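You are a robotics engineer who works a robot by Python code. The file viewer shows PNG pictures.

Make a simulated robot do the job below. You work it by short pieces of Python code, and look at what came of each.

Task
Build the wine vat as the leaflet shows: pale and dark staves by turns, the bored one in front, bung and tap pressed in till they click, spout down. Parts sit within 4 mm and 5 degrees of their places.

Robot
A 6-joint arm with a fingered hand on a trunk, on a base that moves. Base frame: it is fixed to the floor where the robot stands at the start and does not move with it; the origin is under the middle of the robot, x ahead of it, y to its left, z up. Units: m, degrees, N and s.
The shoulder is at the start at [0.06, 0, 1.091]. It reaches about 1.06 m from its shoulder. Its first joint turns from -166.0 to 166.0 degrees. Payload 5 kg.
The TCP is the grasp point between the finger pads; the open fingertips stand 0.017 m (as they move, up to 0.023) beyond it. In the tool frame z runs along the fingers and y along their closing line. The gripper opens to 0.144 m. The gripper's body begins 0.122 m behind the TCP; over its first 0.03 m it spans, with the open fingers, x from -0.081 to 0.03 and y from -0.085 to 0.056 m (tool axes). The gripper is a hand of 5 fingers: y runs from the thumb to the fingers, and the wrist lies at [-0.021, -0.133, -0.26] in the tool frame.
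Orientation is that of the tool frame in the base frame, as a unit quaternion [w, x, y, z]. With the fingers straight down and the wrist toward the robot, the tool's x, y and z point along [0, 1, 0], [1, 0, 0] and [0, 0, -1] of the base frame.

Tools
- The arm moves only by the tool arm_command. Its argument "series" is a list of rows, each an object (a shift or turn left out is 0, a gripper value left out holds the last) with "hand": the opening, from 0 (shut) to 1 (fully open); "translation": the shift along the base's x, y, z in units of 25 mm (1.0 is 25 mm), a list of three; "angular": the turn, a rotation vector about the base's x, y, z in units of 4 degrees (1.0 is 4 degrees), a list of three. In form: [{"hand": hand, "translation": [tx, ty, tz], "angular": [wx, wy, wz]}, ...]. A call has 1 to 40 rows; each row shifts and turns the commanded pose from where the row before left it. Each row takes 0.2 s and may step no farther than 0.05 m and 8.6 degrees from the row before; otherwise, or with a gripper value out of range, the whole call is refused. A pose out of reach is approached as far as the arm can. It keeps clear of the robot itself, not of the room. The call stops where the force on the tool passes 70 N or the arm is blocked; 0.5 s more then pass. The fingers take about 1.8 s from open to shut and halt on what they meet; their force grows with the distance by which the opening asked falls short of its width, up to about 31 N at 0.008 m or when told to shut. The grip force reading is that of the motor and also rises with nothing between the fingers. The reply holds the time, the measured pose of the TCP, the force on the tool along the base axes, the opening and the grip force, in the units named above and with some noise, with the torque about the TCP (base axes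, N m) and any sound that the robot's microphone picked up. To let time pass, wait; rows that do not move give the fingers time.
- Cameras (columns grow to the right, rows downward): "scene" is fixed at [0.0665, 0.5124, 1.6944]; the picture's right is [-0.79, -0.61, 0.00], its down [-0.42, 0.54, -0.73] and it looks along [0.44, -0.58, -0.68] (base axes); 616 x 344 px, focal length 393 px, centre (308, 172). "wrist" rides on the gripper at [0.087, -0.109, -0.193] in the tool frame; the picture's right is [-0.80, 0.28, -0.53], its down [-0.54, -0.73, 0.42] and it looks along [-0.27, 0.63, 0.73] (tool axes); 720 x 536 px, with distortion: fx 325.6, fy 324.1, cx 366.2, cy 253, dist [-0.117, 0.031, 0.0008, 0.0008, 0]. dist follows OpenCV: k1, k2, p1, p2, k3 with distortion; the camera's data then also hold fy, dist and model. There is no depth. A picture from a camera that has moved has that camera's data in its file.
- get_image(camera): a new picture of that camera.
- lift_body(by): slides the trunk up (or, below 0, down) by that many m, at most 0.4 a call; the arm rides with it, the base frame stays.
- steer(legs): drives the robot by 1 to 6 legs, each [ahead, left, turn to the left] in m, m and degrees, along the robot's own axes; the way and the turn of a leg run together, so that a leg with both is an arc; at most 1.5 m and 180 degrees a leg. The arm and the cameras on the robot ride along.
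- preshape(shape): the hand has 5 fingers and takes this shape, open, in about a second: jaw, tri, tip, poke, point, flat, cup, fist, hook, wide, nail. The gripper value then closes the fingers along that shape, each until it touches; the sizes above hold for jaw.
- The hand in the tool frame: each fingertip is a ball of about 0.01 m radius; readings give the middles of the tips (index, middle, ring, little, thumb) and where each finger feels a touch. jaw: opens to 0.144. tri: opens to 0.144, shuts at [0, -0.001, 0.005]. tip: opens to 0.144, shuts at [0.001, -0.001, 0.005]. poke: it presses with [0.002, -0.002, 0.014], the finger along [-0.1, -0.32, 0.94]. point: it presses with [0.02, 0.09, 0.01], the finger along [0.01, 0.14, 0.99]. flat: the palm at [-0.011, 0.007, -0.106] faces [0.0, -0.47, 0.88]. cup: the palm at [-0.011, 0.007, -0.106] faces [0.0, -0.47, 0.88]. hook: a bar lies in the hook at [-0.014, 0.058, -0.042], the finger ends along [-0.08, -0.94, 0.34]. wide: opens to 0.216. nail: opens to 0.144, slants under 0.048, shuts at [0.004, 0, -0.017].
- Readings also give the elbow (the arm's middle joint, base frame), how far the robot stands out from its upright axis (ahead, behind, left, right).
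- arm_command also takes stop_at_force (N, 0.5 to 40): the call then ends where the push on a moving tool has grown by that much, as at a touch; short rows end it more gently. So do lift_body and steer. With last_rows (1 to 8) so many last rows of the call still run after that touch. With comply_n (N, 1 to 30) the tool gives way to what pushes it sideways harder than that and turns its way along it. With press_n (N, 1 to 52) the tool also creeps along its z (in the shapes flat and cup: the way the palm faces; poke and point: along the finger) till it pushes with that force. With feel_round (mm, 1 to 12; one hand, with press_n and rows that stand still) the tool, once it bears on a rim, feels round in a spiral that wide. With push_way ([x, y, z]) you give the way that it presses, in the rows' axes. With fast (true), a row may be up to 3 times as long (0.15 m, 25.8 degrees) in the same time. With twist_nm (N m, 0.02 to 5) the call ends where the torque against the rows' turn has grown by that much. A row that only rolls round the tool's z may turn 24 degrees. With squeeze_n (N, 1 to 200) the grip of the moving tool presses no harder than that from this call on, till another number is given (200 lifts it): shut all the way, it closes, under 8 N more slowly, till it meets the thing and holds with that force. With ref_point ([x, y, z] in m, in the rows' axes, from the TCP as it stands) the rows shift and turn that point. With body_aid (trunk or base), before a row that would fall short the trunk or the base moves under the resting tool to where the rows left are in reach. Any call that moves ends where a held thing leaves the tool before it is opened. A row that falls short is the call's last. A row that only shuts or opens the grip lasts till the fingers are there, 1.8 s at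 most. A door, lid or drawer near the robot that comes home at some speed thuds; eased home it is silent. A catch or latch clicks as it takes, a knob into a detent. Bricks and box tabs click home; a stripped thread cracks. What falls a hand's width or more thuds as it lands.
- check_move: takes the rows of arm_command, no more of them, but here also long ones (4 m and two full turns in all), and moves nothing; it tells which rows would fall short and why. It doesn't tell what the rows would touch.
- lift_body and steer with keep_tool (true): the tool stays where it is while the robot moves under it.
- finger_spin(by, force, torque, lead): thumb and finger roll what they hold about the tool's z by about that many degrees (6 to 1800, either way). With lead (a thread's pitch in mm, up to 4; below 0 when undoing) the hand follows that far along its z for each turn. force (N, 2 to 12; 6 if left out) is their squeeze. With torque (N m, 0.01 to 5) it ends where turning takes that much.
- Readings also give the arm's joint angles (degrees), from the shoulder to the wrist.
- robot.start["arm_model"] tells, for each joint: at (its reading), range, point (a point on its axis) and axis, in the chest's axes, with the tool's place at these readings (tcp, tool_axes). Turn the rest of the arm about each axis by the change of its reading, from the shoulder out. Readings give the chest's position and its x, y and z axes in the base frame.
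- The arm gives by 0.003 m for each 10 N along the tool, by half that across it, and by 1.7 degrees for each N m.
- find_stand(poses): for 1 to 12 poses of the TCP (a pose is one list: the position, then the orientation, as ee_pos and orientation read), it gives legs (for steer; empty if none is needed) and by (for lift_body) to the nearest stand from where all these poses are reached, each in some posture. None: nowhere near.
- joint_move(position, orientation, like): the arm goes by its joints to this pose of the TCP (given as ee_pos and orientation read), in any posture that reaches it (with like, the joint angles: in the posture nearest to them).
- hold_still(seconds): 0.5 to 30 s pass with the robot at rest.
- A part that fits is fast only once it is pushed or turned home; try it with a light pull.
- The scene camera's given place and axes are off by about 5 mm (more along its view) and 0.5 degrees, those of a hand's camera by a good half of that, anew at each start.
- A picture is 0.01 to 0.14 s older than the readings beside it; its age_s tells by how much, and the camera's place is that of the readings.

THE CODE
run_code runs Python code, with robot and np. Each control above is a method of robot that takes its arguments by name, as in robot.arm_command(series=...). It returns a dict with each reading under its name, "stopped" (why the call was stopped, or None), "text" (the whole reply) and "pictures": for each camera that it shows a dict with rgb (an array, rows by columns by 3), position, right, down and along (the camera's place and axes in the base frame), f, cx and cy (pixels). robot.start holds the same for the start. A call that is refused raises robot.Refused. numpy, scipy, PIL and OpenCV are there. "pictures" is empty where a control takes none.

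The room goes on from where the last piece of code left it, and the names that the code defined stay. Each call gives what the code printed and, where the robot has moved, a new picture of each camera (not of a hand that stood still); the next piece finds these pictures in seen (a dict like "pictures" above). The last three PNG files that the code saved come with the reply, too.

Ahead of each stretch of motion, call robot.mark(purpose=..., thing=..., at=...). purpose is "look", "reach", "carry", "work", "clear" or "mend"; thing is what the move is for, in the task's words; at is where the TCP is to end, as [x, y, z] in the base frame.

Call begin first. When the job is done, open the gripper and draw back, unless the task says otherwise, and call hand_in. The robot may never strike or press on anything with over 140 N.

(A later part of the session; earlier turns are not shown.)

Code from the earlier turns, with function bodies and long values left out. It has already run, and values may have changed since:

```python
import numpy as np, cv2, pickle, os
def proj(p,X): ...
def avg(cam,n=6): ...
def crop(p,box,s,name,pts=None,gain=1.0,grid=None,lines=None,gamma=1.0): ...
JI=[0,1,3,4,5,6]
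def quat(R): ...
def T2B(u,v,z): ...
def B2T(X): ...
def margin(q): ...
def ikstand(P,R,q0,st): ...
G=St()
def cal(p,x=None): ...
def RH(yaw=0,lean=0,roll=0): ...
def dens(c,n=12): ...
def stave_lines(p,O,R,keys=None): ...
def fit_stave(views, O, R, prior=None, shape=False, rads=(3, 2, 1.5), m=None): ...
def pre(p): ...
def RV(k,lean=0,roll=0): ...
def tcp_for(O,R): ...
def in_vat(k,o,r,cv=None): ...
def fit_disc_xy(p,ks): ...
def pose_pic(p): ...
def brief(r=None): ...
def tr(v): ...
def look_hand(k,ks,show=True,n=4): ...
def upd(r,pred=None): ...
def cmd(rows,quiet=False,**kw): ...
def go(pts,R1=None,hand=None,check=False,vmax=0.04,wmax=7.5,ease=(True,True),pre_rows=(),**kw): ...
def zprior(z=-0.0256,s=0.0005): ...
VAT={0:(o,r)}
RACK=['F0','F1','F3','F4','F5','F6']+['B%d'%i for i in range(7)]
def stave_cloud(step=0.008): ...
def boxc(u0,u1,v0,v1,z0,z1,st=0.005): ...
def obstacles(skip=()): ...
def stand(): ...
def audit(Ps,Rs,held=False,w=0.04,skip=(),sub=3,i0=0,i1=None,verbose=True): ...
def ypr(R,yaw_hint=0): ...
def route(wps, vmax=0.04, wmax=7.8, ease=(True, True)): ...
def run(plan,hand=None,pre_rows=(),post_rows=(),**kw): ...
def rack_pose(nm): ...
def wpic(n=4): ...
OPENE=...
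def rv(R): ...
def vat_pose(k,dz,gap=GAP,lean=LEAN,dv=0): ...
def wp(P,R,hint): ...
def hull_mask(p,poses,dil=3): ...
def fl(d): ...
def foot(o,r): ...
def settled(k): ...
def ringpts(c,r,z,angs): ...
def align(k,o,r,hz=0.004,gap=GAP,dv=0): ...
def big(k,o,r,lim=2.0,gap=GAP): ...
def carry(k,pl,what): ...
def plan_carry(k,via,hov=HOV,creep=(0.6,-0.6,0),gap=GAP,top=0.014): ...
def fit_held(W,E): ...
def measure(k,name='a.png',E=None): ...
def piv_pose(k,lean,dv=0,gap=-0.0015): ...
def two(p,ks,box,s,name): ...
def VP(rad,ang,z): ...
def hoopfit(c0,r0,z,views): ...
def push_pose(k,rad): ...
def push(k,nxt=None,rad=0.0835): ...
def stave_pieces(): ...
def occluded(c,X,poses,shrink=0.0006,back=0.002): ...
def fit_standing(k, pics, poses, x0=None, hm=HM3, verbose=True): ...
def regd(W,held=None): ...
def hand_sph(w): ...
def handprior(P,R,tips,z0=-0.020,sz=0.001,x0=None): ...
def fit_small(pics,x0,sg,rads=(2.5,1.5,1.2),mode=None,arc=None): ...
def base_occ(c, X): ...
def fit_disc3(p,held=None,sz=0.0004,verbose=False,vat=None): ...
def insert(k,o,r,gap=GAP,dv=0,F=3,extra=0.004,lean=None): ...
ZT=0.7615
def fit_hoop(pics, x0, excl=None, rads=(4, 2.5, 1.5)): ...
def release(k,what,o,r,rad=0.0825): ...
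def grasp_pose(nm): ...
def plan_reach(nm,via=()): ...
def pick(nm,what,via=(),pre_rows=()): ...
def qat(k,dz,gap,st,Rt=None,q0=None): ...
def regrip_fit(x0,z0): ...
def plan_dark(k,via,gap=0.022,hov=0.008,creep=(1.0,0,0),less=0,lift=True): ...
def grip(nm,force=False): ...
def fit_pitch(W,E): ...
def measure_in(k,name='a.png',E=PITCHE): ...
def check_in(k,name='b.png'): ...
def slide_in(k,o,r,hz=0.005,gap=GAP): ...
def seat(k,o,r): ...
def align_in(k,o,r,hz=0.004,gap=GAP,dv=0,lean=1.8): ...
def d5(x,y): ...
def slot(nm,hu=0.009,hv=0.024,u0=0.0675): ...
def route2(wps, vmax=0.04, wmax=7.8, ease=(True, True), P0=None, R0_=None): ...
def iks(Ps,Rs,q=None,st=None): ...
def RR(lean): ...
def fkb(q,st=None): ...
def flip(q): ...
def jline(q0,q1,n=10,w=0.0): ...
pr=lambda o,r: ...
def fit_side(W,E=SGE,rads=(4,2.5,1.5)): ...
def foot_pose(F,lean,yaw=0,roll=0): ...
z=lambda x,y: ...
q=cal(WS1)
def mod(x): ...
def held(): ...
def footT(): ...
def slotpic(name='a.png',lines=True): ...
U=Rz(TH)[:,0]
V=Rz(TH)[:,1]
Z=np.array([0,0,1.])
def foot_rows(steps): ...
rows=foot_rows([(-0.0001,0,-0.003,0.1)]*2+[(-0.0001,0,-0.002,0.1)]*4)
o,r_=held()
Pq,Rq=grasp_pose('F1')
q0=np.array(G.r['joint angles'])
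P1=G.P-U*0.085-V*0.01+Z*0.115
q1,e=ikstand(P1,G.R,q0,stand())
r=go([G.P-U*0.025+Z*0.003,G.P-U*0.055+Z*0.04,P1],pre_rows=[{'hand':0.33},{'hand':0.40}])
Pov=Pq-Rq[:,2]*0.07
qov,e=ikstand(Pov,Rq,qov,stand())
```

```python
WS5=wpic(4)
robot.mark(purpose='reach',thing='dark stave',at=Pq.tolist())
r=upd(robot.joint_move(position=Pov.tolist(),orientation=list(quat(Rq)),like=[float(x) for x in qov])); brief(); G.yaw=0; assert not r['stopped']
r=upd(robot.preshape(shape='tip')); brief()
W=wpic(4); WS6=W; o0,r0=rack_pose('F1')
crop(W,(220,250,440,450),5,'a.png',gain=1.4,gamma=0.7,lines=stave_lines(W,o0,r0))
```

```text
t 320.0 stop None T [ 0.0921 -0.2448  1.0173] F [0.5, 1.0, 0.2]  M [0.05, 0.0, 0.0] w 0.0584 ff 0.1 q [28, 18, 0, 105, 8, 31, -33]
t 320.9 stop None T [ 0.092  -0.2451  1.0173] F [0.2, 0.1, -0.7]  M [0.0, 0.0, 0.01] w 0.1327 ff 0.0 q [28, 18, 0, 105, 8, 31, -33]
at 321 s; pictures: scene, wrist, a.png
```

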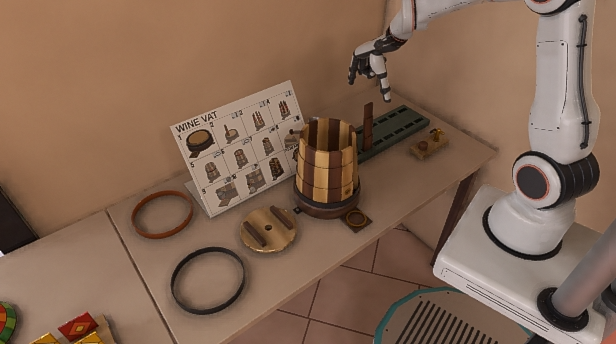

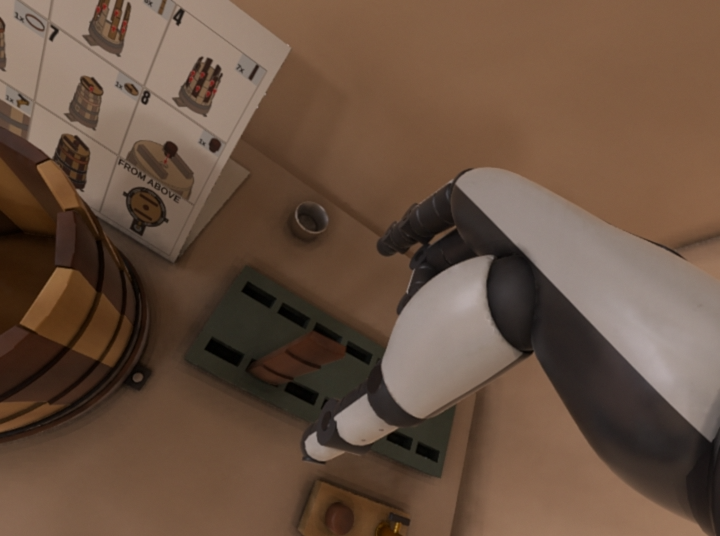

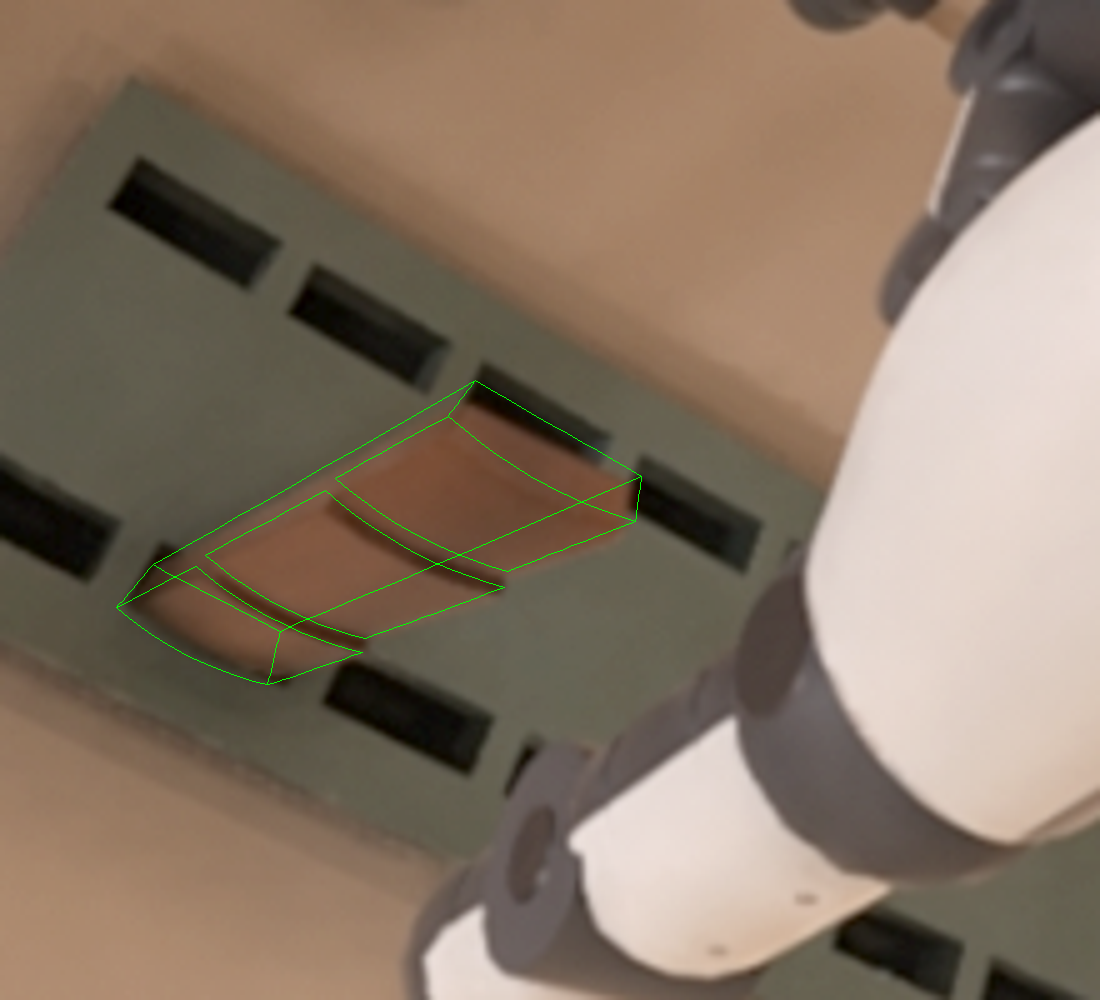

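```python
o0=T2B(0.0850,-0.2455,0.9665); r0=RH(0,3.6)
pr=lambda o,r:np.r_[(o[2]-o0[2])/0.0008,(o-o0)[:2]/0.003,rv(r@r0.T)/0.8]
o,r_,_,rms,n=fit_stave([(WS6,OPENE,1)],o0,r0,prior=pr,rads=(3,2,1.5)); print(B2T(o),ypr(r_),rms,n)
crop(WS6,(235,315,365,400),8,'b.png',gain=1.4,gamma=0.7,lines=stave_lines(WS6,o,r_))
assert rms<0.8
Rq=RH(0,ypr(r_)[1]); Pq=o+r_[:,2]*0.0195-r_[:,1]*0.0022-r_[:,0]*0.0005
r=go([Pq-Rq[:,2]*0.035,Pq],Rq,hand=0.27,vmax=0.014); assert not r['stopped']
W=wpic(5); o0,r0=o,r_
o,r_,_,rms,n=fit_stave([(W,OPENE,1)],o0,r0,prior=lambda o,r:np.r_[(o[2]-o0[2])/0.0008,(o-o0)[:2]/0.002,rv(r@r0.T)/0.6],rads=(3,2,1.5))
ot=G.R.T@(o+r_[:,2]*0.025-G.P); print('before closing: at pads',(ot*1e3).round(1),'rot',rv(G.R.T@r_),'rms',round(rms,2),n,r['fingertips'])
crop(W,(250,270,410,400),7,'a.png',gain=1.5,gamma=0.7,lines=stave_lines(W,o,r_))
```

```text
[ 0.0863 -0.2445  0.9665] [ 2.3332  3.6306 -0.5035] 0.5052032874479948 49
t 325.3 stop None T [ 0.0829 -0.2448  0.9469] F [0.2, 0.2, 0.6]  M [0.06, 0.03, -0.02] w 0.04 ff 0.1 q [28, 22, 0, 111, 23, 19, -43]
   err mm [ 0.1  0.5 -0.4] deg [0.01 0.   0.03] rows 8
before closing: at pads [-0.4  1.8  5.2] rot [-0.31 -0.71 -2.65] rms 0.3 47 [[0.0014, 0.0246, 0.0057], [-0.0116, -0.0055, -0.0679], [-0.0346, -0.0095, -0.0797], [-0.051, -0.0116, -0.0884], [0.0013, -0.028, 0.0026]]
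at 325 s; pictures: scene, wrist, b.png, a.png
```

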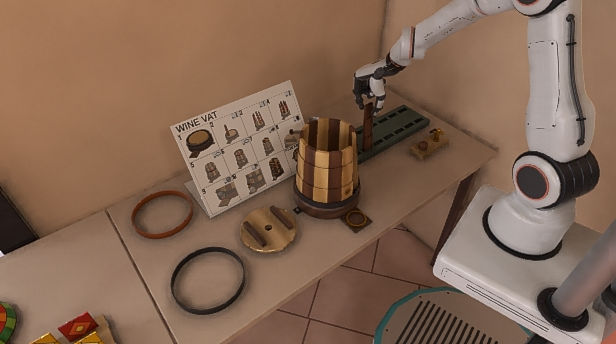

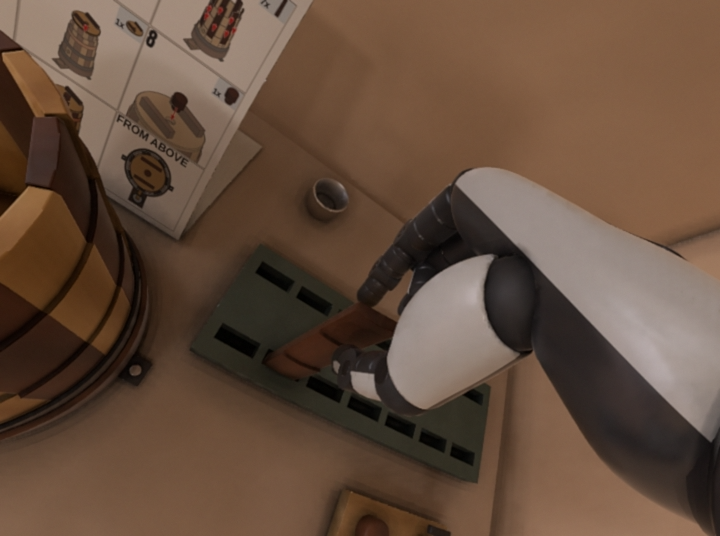

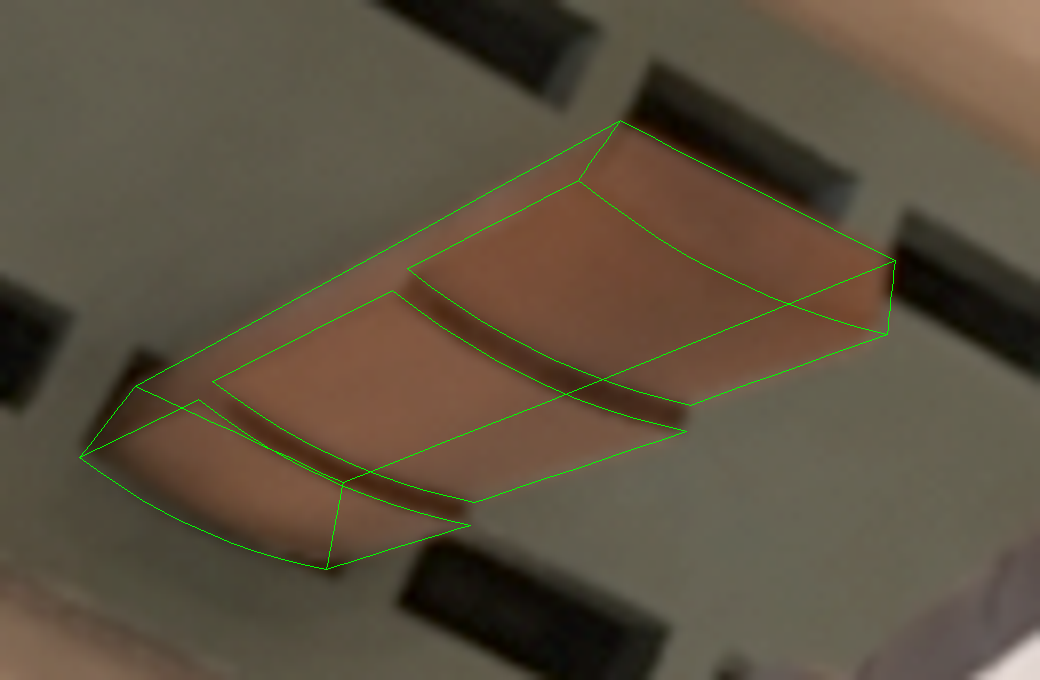

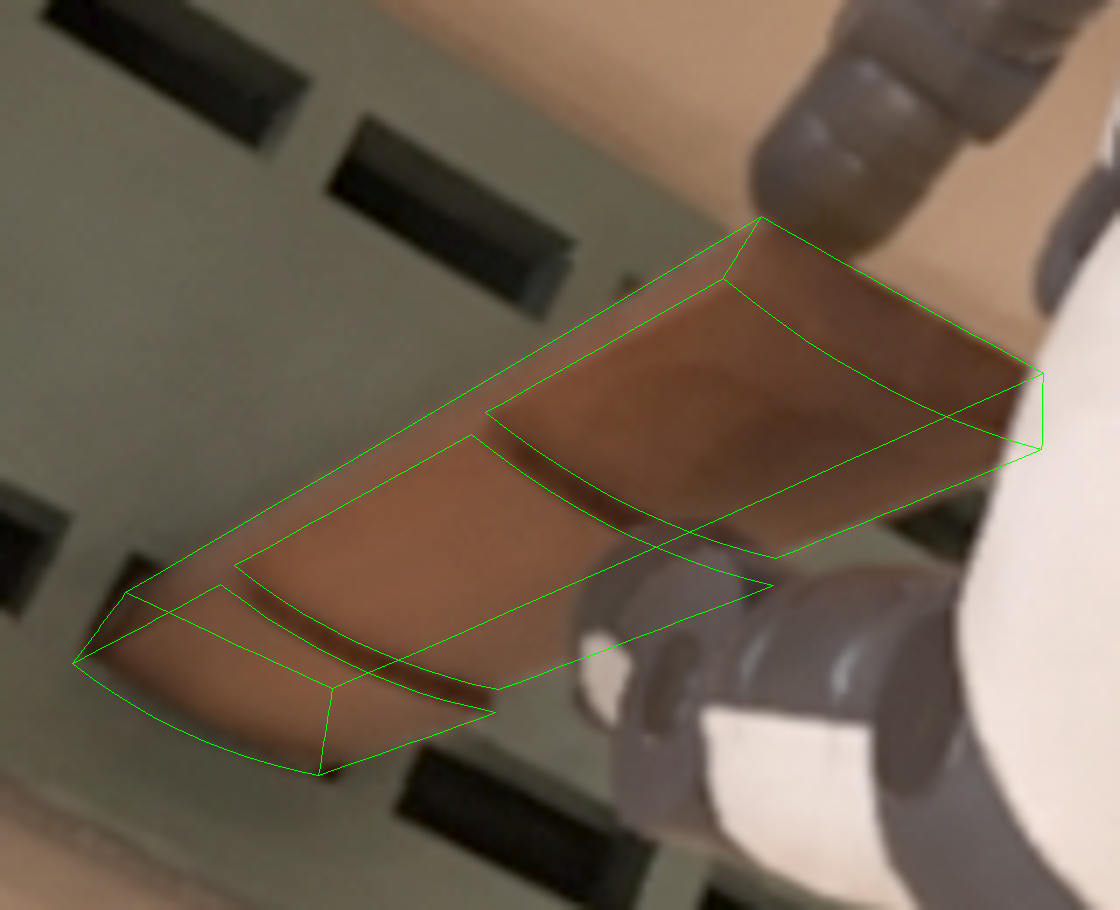

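```python
dR=G.R[:,2]*-2.2
r=cmd([{'translation':tr(G.R[:,0]*-0.0013),'angular':(dR/4).tolist(),'hand':0.2}],quiet=True)
ot=G.R.T@(o+r_[:,2]*0.025-G.P); z0=(G.R.T@(o-G.P))[2]; print(ot,rv(G.R.T@r_))
r=cmd([{'hand':0.0}],squeeze_n=20); print(r['fingertips'],r['touch'])
RACK.remove('F1'); G.nm='F1'
W,o,r_=regrip_fit(ot[0]+0.0002,z0)
crop(W,(250,270,410,400),7,'a.png',gain=1.5,gamma=0.7,lines=stave_lines(W,o,r_))
t=B2T(G.P)
pl=plan_dark(1,[(T2B(0.055,t[1]+0.012,1.01),2),(T2B(-0.04,-0.19,1.03),14),(T2B(-0.095,-0.09,1.028),24)],gap=0.025)
audit(pl[0],pl[1],held=True,w=0.01); print(len(pl[0]))
```

```text
[0.0008 0.0017 0.0053] [-0.31 -0.62 -0.61]
t 327.7 stop None T [ 0.0831 -0.2458  0.9472] F [-0.3, -0.8, 0.9] [0.05, 0.11, -0.12] M [-0.04, 0.02, -0.02] w 0.0077 ff 19.8 q [29, 22, 0, 110, 25, 20, -47]
   err mm [0.1 0.3 0.2] deg [-0.05  0.02 -0.12] rows 1
[[0.0015, 0.0114, 0.0047], [-0.0117, -0.0047, -0.0744], [-0.0349, -0.01, -0.0849], [-0.0505, -0.0097, -0.0934], [0.0006, -0.0148, 0.0042]] [[0.0007, 0.0048, 0.0047], None, None, None, [0.0006, -0.0062, 0.0038]]
in hand [  1.2   4.6 -19.5] [ 0.56 -0.21 -1.27] rms 0.31 50
clear: 1(rack) 1(rack) 26 45 64 71 50 35 21 17 7(base)
margin min 5.2 minJ5 22.0 max dq [ 6.  7.  0.  6.  5.  4. 11.] end [  9. -12.   0. 140.  30.  23. -55.]
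12
at 328 s; pictures: scene, wrist, a.png
```

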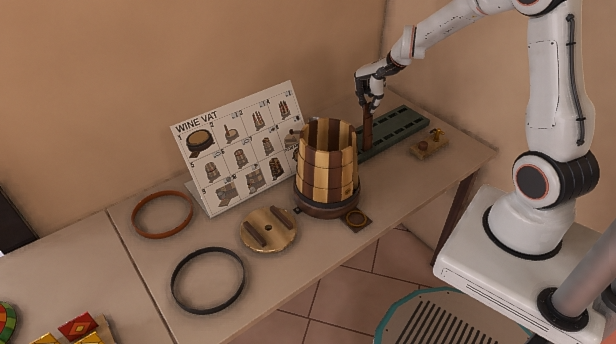

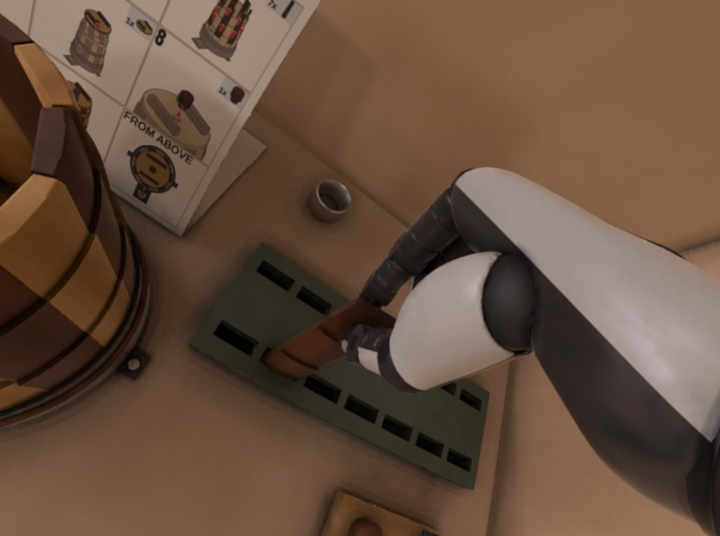

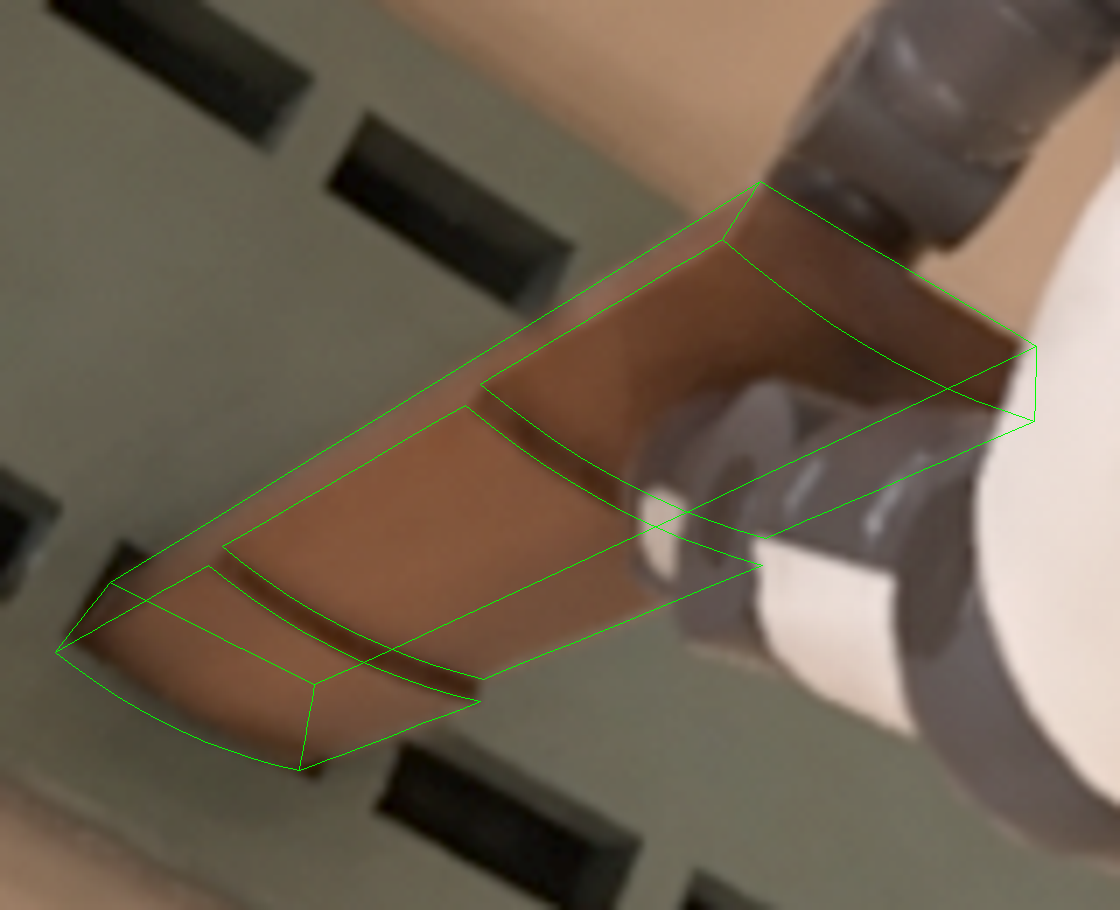

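```python
_route=route
route=lambda wps,**k:_route(wps,vmax=0.028)
pl=plan_dark(1,[(T2B(0.055,t[1]+0.012,1.01),2),(T2B(-0.04,-0.19,1.03),14),(T2B(-0.095,-0.09,1.028),24)],gap=0.025)
route=_route
o,r_=carry(1,pl,'dark stave'); print(G.r['fingertips'],G.r['touch'])
```

```text
t 332.0 stop None T [-0.095  -0.0454  1.0177] F [0.0, 0.9, -1.3]  M [0.01, -0.01, 0.02] w 0.0077 ff 19.9 q [10, -11, 0, 140, 31, 23, -56]
   err mm [-0.4  0.2  0.1] deg [ 0.08 -0.02  0.02] rows 15
in hand [  1.3   4.6 -19.6] [ 0.79 -0.61 -0.08] rms 0.3 58 | disc [ 0.4 -0.9 -0. ] 0.1 46
{'gap': 22.65, 'side': 0.07, 'footz': 8.1, 'roll': -0.36, 'lean': 1.21, 'yaw': -1.17}
[[0.0015, 0.0114, 0.0047], [-0.0117, -0.0029, -0.0832], [-0.035, -0.0071, -0.0929], [-0.0516, -0.0084, -0.1005], [0.0006, -0.0148, 0.0042]] [[0.0011, 0.0058, 0.0044], None, None, None, [0.0002, -0.0063, 0.0041]]
at 332 s; pictures: scene, wrist, a.png
```

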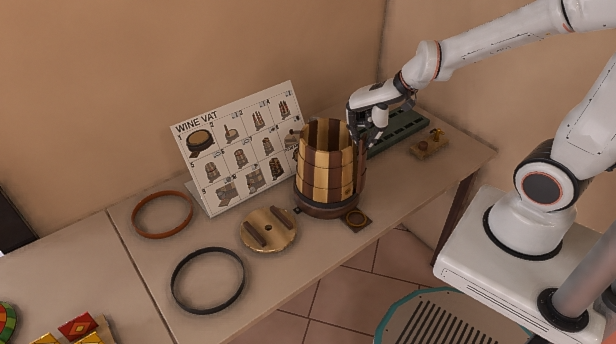

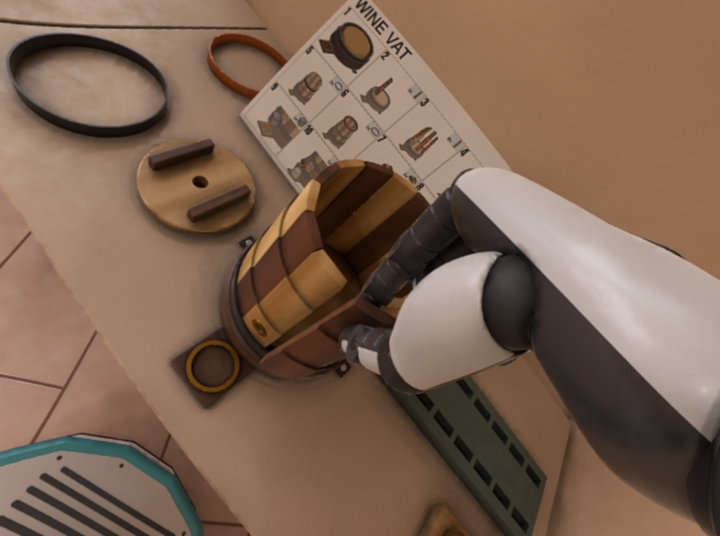

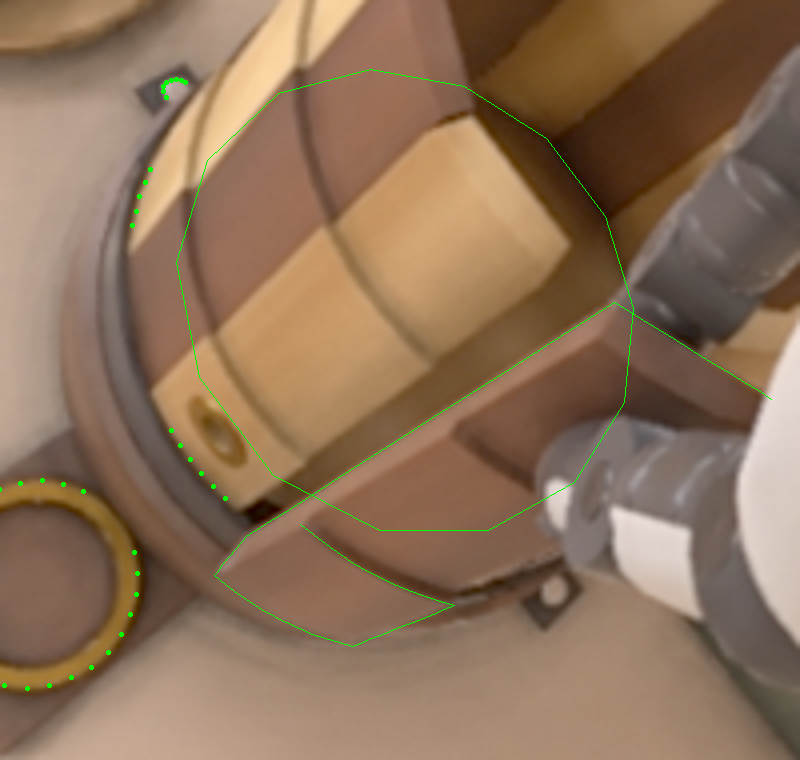

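```python
two(regd(G.W,(o+G.dx,r_)),[0,2,-1],(240,200,430,360),6,'b.png')
o,r_=slide_in(1,o,r_)
```

```text
reg [ 0.4 -0.9 -0. ] 0.1 46
slide F [0.4, -0.2, -0.2] None
in hand [  1.3   4.6 -19.6] [ 0.79 -0.6  -0.44] rms 0.23 | disc [-0.1  0.4 -0.1] 56 {'gap': -0.79, 'side': -1.39, 'footz': 5.0, 'roll': -0.07, 'lean': 1.74, 'yaw': 0.44}
at 333 s; pictures: scene, wrist, b.png, a.png
```

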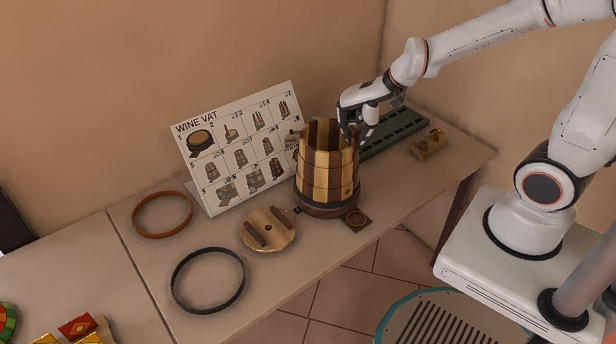

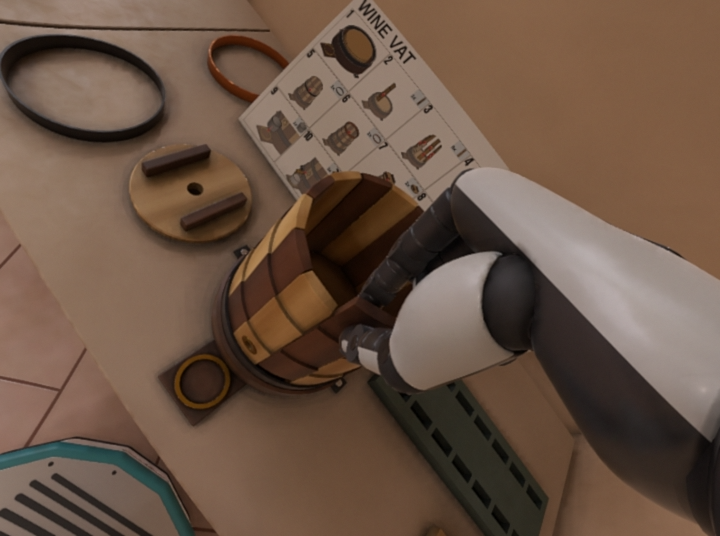

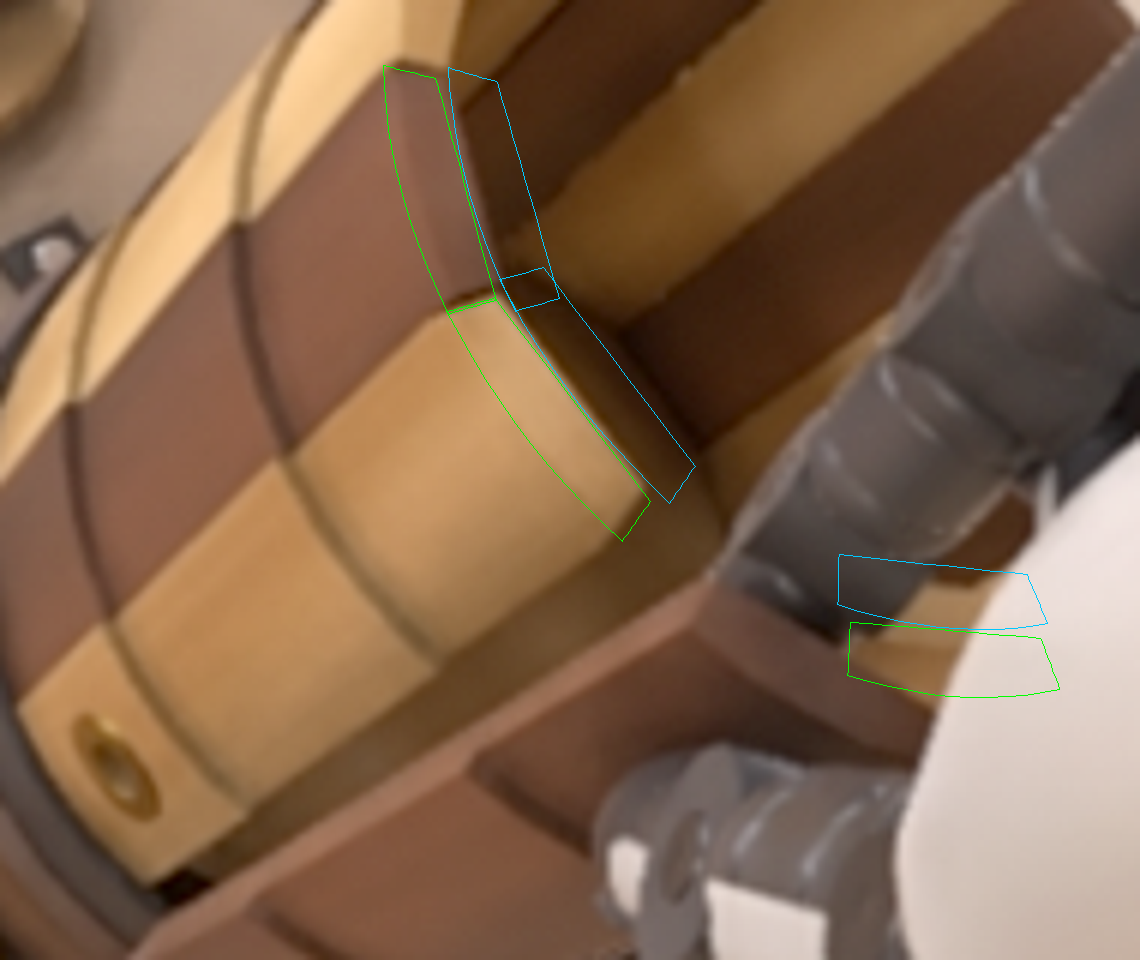

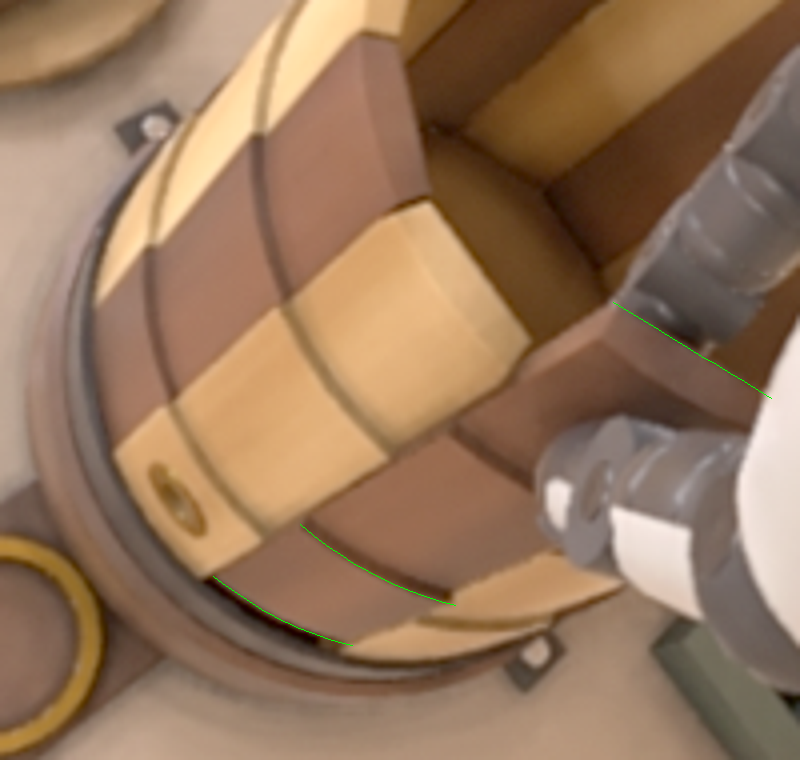

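```python
o,r_=seat(1,o,r_)
two(regd(G.W,(o+G.dx,r_)),[0,2,-1,1],(240,200,430,400),5,'a.png')
```

```text
corr [-0.2  0.8 -1. ] [ 0.  0. -0.] | stop stopped in row 10: foot z -23.7 F [0.0, -0.2, -0.3] 
in hand [  1.4   4.8 -19.6] [ 0.92 -0.6  -0.63] rms 0.15 | disc [-1.2 -0.3 -0.1] 53 {'gap': -1.12, 'side': -1.14, 'footz': -23.6, 'roll': -0.11, 'lean': 1.87, 'yaw': 0.63}
reg [-1.2 -0.3 -0.1] 0.19 53
at 336 s; pictures: scene, wrist, b.png, a.png
```

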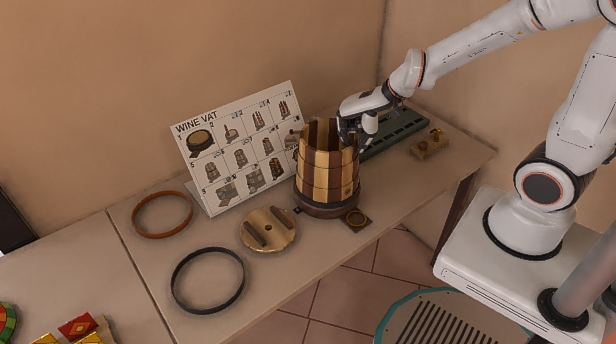

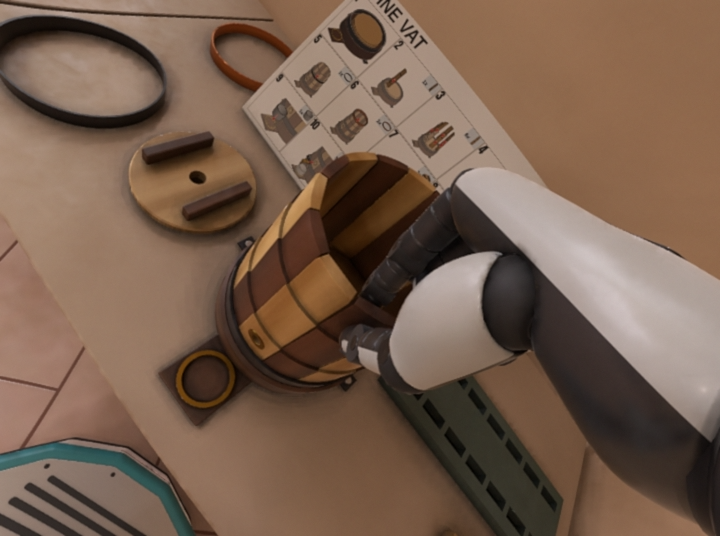

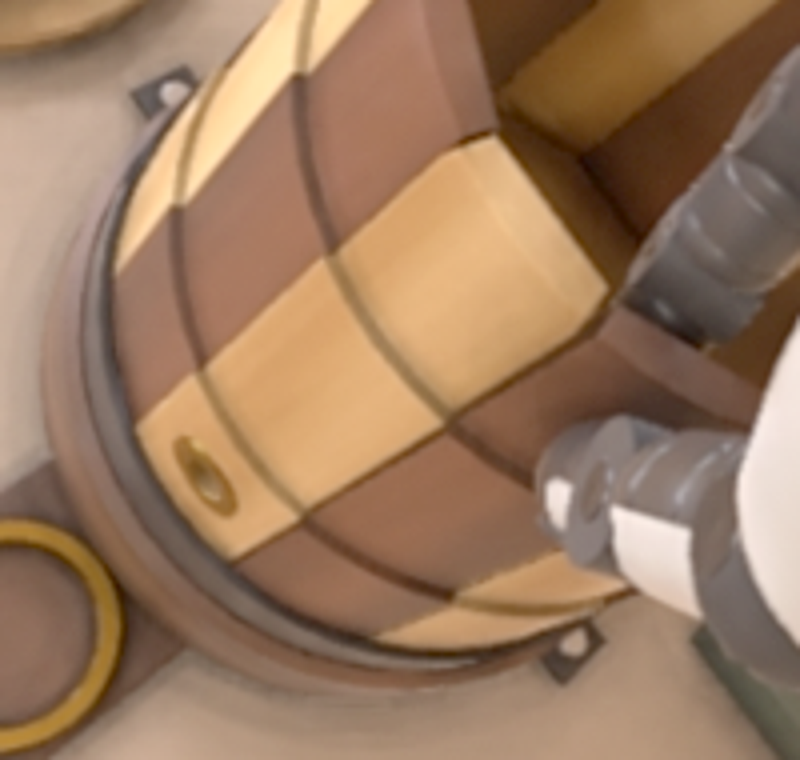

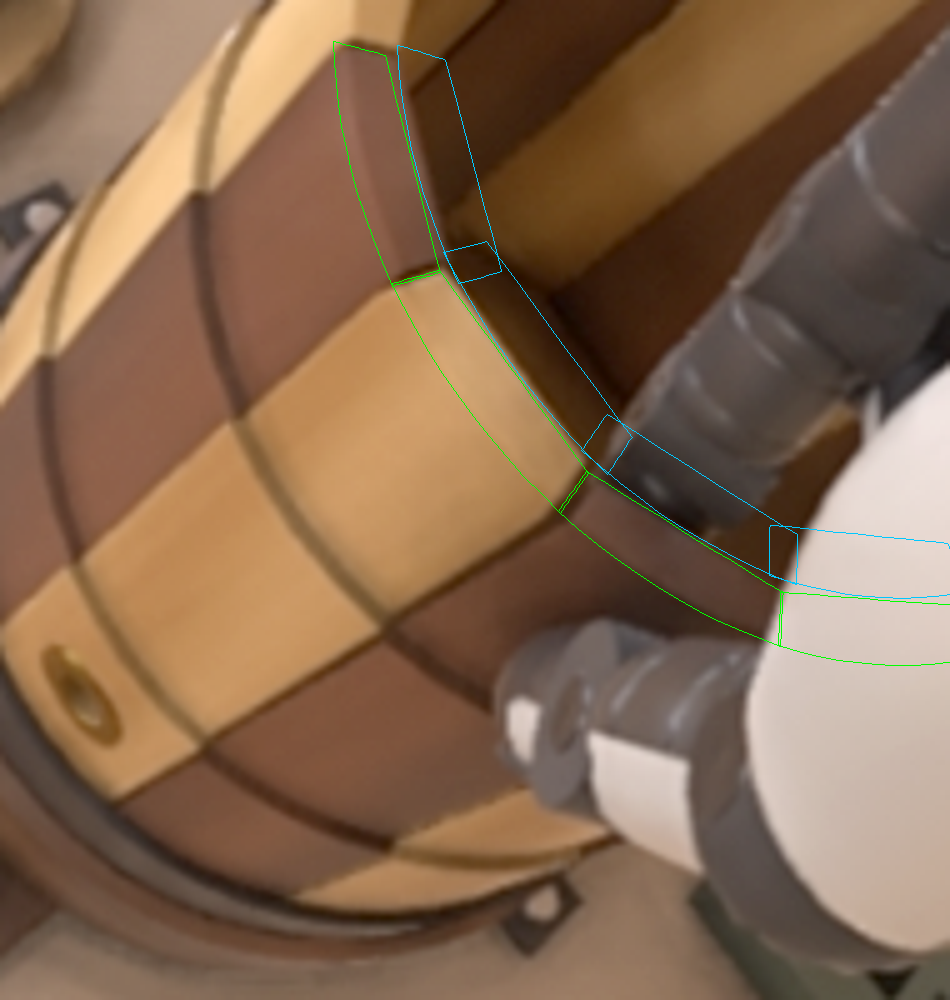

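```python
poses={'HB':[(T2B(-0.054,0.451,0.755),y) for y in (0,20,45)],'HC':[(T2B(0.238,0.456,0.755),y) for y in (20,35,45)],'vat':[(T2B(0,0,0.97),y) for y in (-30,0,20,45)],'vatup':[(T2B(0,0,1.04),y) for y in (0,20,45)],'lid':[(T2B(-0.012,0.235,0.79),y) for y in (-90,90)],'lidon':[(T2B(0,0,1.025),0),(T2B(0,0,1.06),0)]}
def qfor(P,R,st):
    d=P-np.array([st[0],st[1],0]); best=None
    for q4,q6 in ((20,-40),(-20,0),(60,-110),(-60,70),(-90,120),(90,-150)):
        q,e=ikstand(P,R,np.array([-np.degrees(np.arctan2(d[1],d[0])),15,0,115,q4,30,q6]),st)
        if e<1e-3 and q[5]>0 and (best is None or margin(q)>margin(best)): best=q
    return best
for st in ((0.10,-0.02,0,0.06),(0.08,0.0,0,0.06),(0.10,0.03,0,0.06),(0.10,0.03,0,0.0),(0.06,0.03,0,0.03)):
    print(st,B2T(np.array([st[0],st[1],0]))[:2].round(3))
    for k,v in poses.items():
        print('  ',k,[(y,None if (q:=qfor(P,RH(y),st)) is None else q[JI].round().astype(int).tolist()) for P,y in v])
```

```text
(0.1, -0.02, 0, 0.06) [-0.497  0.084]
   HB [(0, [-38, 40, 123, -112, 34, 143]), (20, [-32, 38, 127, -147, 29, 157]), (45, [-24, 38, 127, 163, 27, -183])]
   HC [(20, [-13, 60, 78, -43, 8, 44]), (35, [-10, 61, 76, 43, 10, -56]), (45, [-8, 62, 73, 50, 19, -77])]
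   vat [(-30, [24, -5, 142, -64, 16, 71]), (0, [36, -3, 140, 56, 17, -81]), (20, [42, 2, 135, 52, 35, -107]), (45, [45, 10, 125, 37, 56, -127])]
   vatup [(0, [36, -11, 136, 27, 27, -56]), (20, [42, -6, 131, 36, 43, -93]), (45, [45, 3, 122, 28, 64, -120])]
   lid [(-90, [-19, 40, 112, -55, 66, 134]), (90, [14, 37, 119, 49, 50, -157])]
   lidon [(0, [36, -10, 137, 32, 25, -60]), (0, [36, -13, 135, 23, 30, -53])]
(0.08, 0.0, 0, 0.06) [-0.521  0.098]
   HB [(0, [-34, 40, 122, -115, 33, 143]), (20, [-28, 39, 126, -151, 27, 158]), (45, [-20, 39, 125, 157, 25, -179])]
   HC [(20, [-11, 62, 74, -26, 9, 25]), (35, [-8, 63, 72, 37, 14, -53]), (45, [-6, 65, 68, 44, 22, -74])]
   vat [(-30, [26, -1, 138, -61, 15, 68]), (0, [37, 1, 136, 54, 18, -81]), (20, [42, 6, 130, 50, 36, -106]), (45, [45, 13, 120, 36, 57, -126])]
   vatup [(0, [37, -6, 132, 28, 27, -58]), (20, [42, -1, 127, 36, 44, -93]), (45, [45, 7, 117, 28, 64, -119])]
   lid [(-90, [-16, 42, 109, -56, 67, 132]), (90, [16, 39, 114, 45, 52, -155])]
   lidon [(0, [37, -5, 133, 32, 25, -61]), (0, [37, -8, 130, 24, 30, -55])]
(0.1, 0.03, 0, 0.06) [-0.509  0.132]
   HB [(0, [-32, 38, 128, -124, 34, 150]), (20, [-26, 37, 131, -160, 30, 163]), (45, [-17, 37, 130, 153, 29, -181])]
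   HC [(20, [-8, 59, 81, -26, 5, 26]), (35, [-5, 60, 78, 54, 13, -72]), (45, [-3, 61, 75, 54, 21, -85])]
   vat [(-30, [32, -1, 138, -53, 12, 57]), (0, [43, 2, 135, 55, 22, -88]), (20, [47, 7, 129, 48, 40, -110]), (45, [49, 15, 119, 33, 60, -129])]
   vatup [(0, [43, -6, 131, 32, 31, -68]), (20, [47, 0, 125, 35, 47, -98]), (45, [49, 8, 115, 26, 68, -123])]
   lid [(-90, [-13, 39, 114, -58, 63, 134]), (90, [20, 38, 116, 42, 54, -158])]
   lidon [(0, [43, -4, 132, 36, 28, -71]), (0, [43, -8, 130, 27, 33, -64])]
(0.1, 0.03, 0, 0.0) [-0.509  0.132]
   HB [(0, [-32, 28, 131, -110, 31, 136]), (20, [-26, 27, 134, -148, 23, 154]), (45, [-17, 27, 133, 148, 21, -170])]
   HC [(20, [-8, 52, 83, -15, 9, 12]), (35, [-5, 53, 81, 38, 16, -58]), (45, [-3, 55, 78, 44, 24, -76])]
   vat [(-30, [32, -8, 135, -30, 21, 29]), (0, [43, -5, 132, 35, 29, -70]), (20, [47, 1, 126, 37, 46, -100]), (45, [49, 9, 116, 27, 67, -124])]
   vatup [(0, [43, -10, 127, 20, 40, -59]), (20, [47, -5, 121, 26, 55, -91]), (45, [49, 4, 111, 20, 75, -119])]
   lid [(-90, [-13, 31, 116, -57, 69, 127]), (90, [20, 30, 118, 36, 58, -152])]
   lidon [(0, [43, -9, 128, 23, 37, -61]), (0, [43, -12, 125, 17, 43, -58])]
(0.06, 0.03, 0, 0.03) [-0.548  0.122]
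   HB [(0, [-29, 36, 124, -114, 30, 138]), (20, [-23, 34, 127, -152, 23, 157]), (45, [-15, 35, 125, 145, 21, -169])]
   HC [(20, [-8, 61, 71, -11, 13, 6]), (35, [-5, 62, 68, 30, 19, -51]), (45, [-3, 64, 64, 36, 27, -70])]
   vat [(-30, [29, 0, 131, -43, 18, 46]), (0, [39, 3, 129, 40, 23, -70]), (20, [43, 8, 123, 42, 41, -99]), (45, [46, 15, 113, 31, 62, -123])]
   vatup [(0, [39, -3, 124, 23, 33, -56]), (20, [43, 2, 119, 30, 49, -90]), (45, [46, 10, 109, 24, 70, -117])]
   lid [(-90, [-12, 39, 108, -58, 69, 126]), (90, [19, 38, 110, 37, 58, -151])]
   lidon [(0, [39, -2, 125, 26, 31, -58]), (0, [39, -5, 123, 19, 36, -54])]
at 336 s; pictures: none, as the robot has not moved
```

```python
W=regd(G.W,(o+G.dx,r_)); WK1=W
L=[proj(cal(W),np.array([T2B(u,v,ZT) for v in np.linspace(0.3,0.7,9)])) for u in (0.34,0.36,0.38,0.40)]
for z_,rr in ((ZT,0.0897),(ZT+0.02,0.0897)):
    L.append(proj(cal(W),np.array([T2B(0.238+rr*np.cos(a),0.456+rr*np.sin(a),z_) for a in np.linspace(0,6.29,50)])))
crop(W,(180,0,380,140),6,'a.png',gain=1.1,lines=L)
S=avg('scene',6); L=[proj(cal(S),np.array([T2B(u,v,ZT) for v in np.linspace(0.3,0.7,9)])) for u in (0.34,0.36,0.38,0.40)]
crop(S,(100,100,260,260),7,'b.png',gain=1.1,lines=L,grid=10)
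for st in ((0.06,0.03,0,0.03),(0.06,0.03,0,0.0),(0.06,0.08,0,0.0)):
    print(st,[(y,None if (q:=qfor(T2B(-0.054,0.451,0.755),RH(y),st)) is None else q[JI].round().astype(int).tolist()) for y in (-30,-15,60,75,90)])
```

```text
reg [-1.2 -0.3 -0.1] 0.19 53
(0.06, 0.03, 0, 0.03) [(-30, [-35, 40, 113, -79, 47, 125]), (-15, [-33, 38, 119, -93, 38, 130]), (60, [-11, 36, 122, 110, 26, -153]), (75, [-8, 39, 117, 82, 33, -145]), (90, [-7, 42, 110, 61, 42, -143])]
(0.06, 0.03, 0, 0.0) [(-30, [-35, 36, 114, -76, 48, 121]), (-15, [-33, 33, 120, -89, 38, 124]), (60, [-11, 32, 123, 102, 24, -144]), (75, [-8, 34, 118, 76, 33, -138]), (90, [-7, 38, 112, 57, 43, -139])]
(0.06, 0.08, 0, 0.0) [(-30, [-29, 34, 119, -81, 44, 124]), (-15, [-27, 31, 125, -96, 35, 128]), (60, [-4, 31, 124, 95, 28, -145]), (75, [-2, 34, 119, 71, 36, -141]), (90, [-1, 37, 112, 53, 46, -142])]
at 336 s; pictures: a.png, b.png
```

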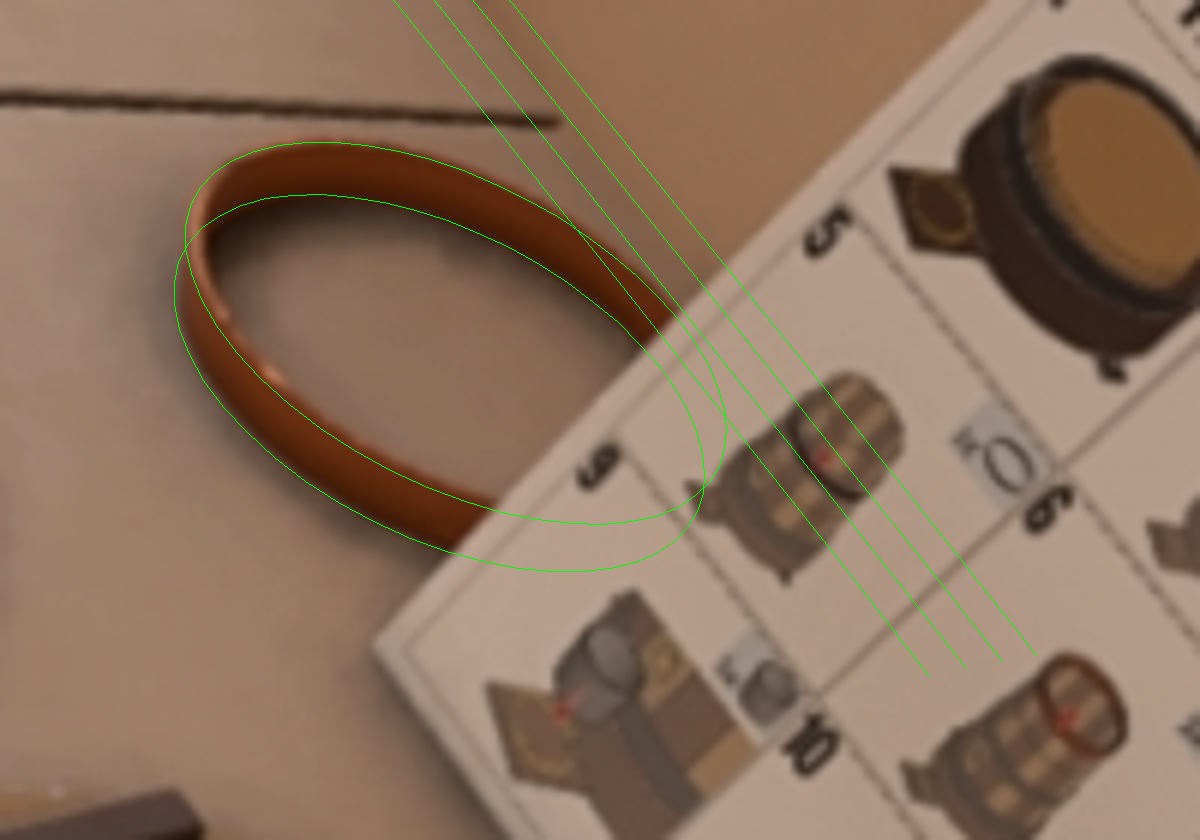

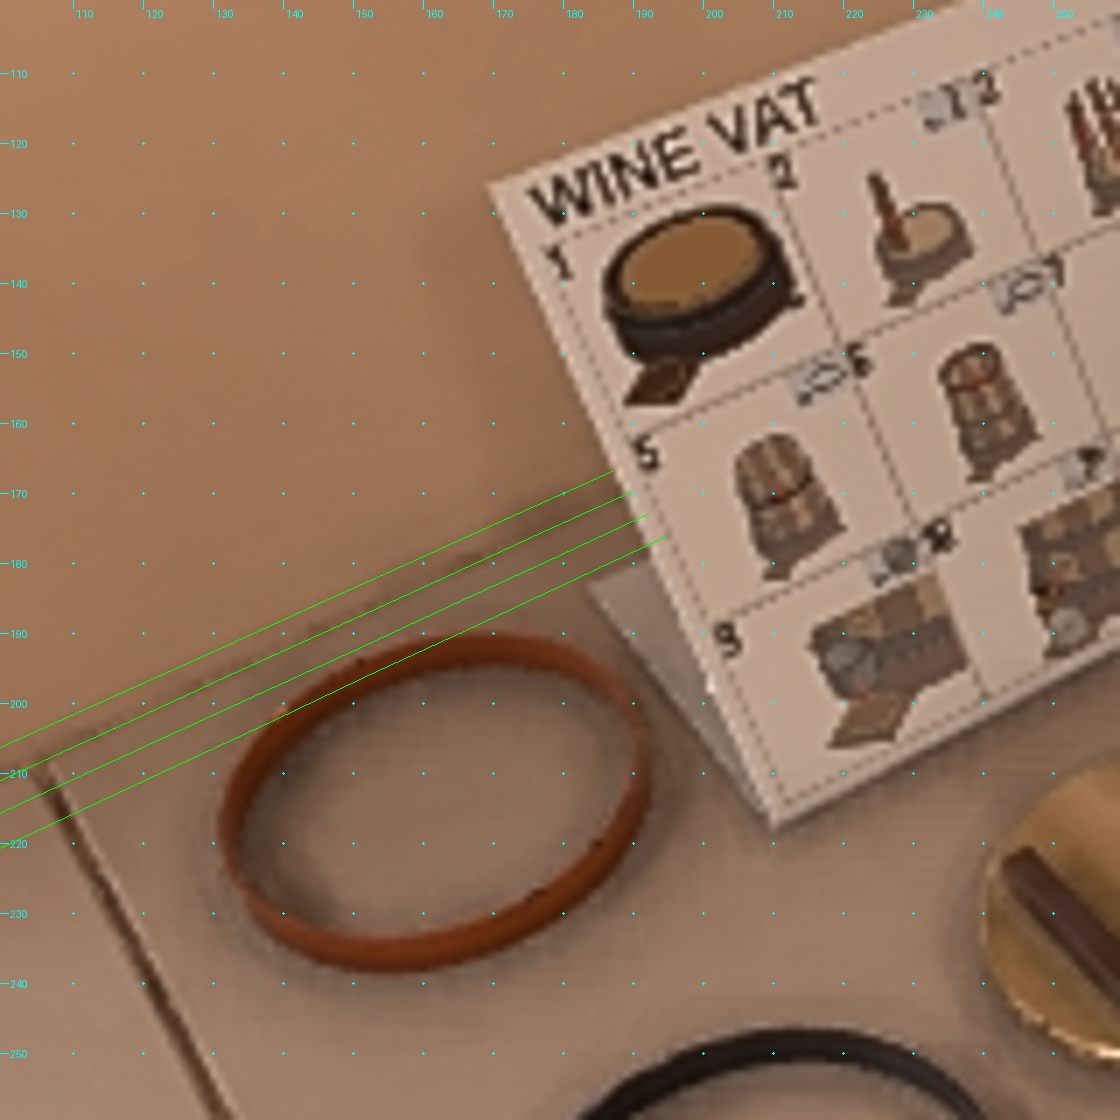

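```python
VAT[1]=piv_pose(1,2.2,dv=0)
Pu=G.P+Z*0.085-U*0.01
robot.mark(purpose='clear',thing='dark stave',at=Pu.tolist())
r=go([G.P+Z*0.04,Pu],pre_rows=[{'hand':0.12},{'hand':0.2},{'hand':0.28}]); assert not r['stopped']
W=regd(wpic(5)); WV1=W
two(W,range(-8,6),(230,150,450,380),5,'a.png')
```

```text
t 339.7 stop None T [-0.0839 -0.0361  1.0707] F [-0.3, -0.4, -0.1]  M [0.03, -0.02, -0.01] w 0.0394 ff 0.0 q [9, -14, 0, 134, 17, 32, -47]
   err mm [-0.3  0.5 -0.1] deg [-0.04 -0.06  0.01] rows 8
reg [-1.1 -0.2 -0.1] 0.15 61
at 340 s; pictures: scene, wrist, a.png
```

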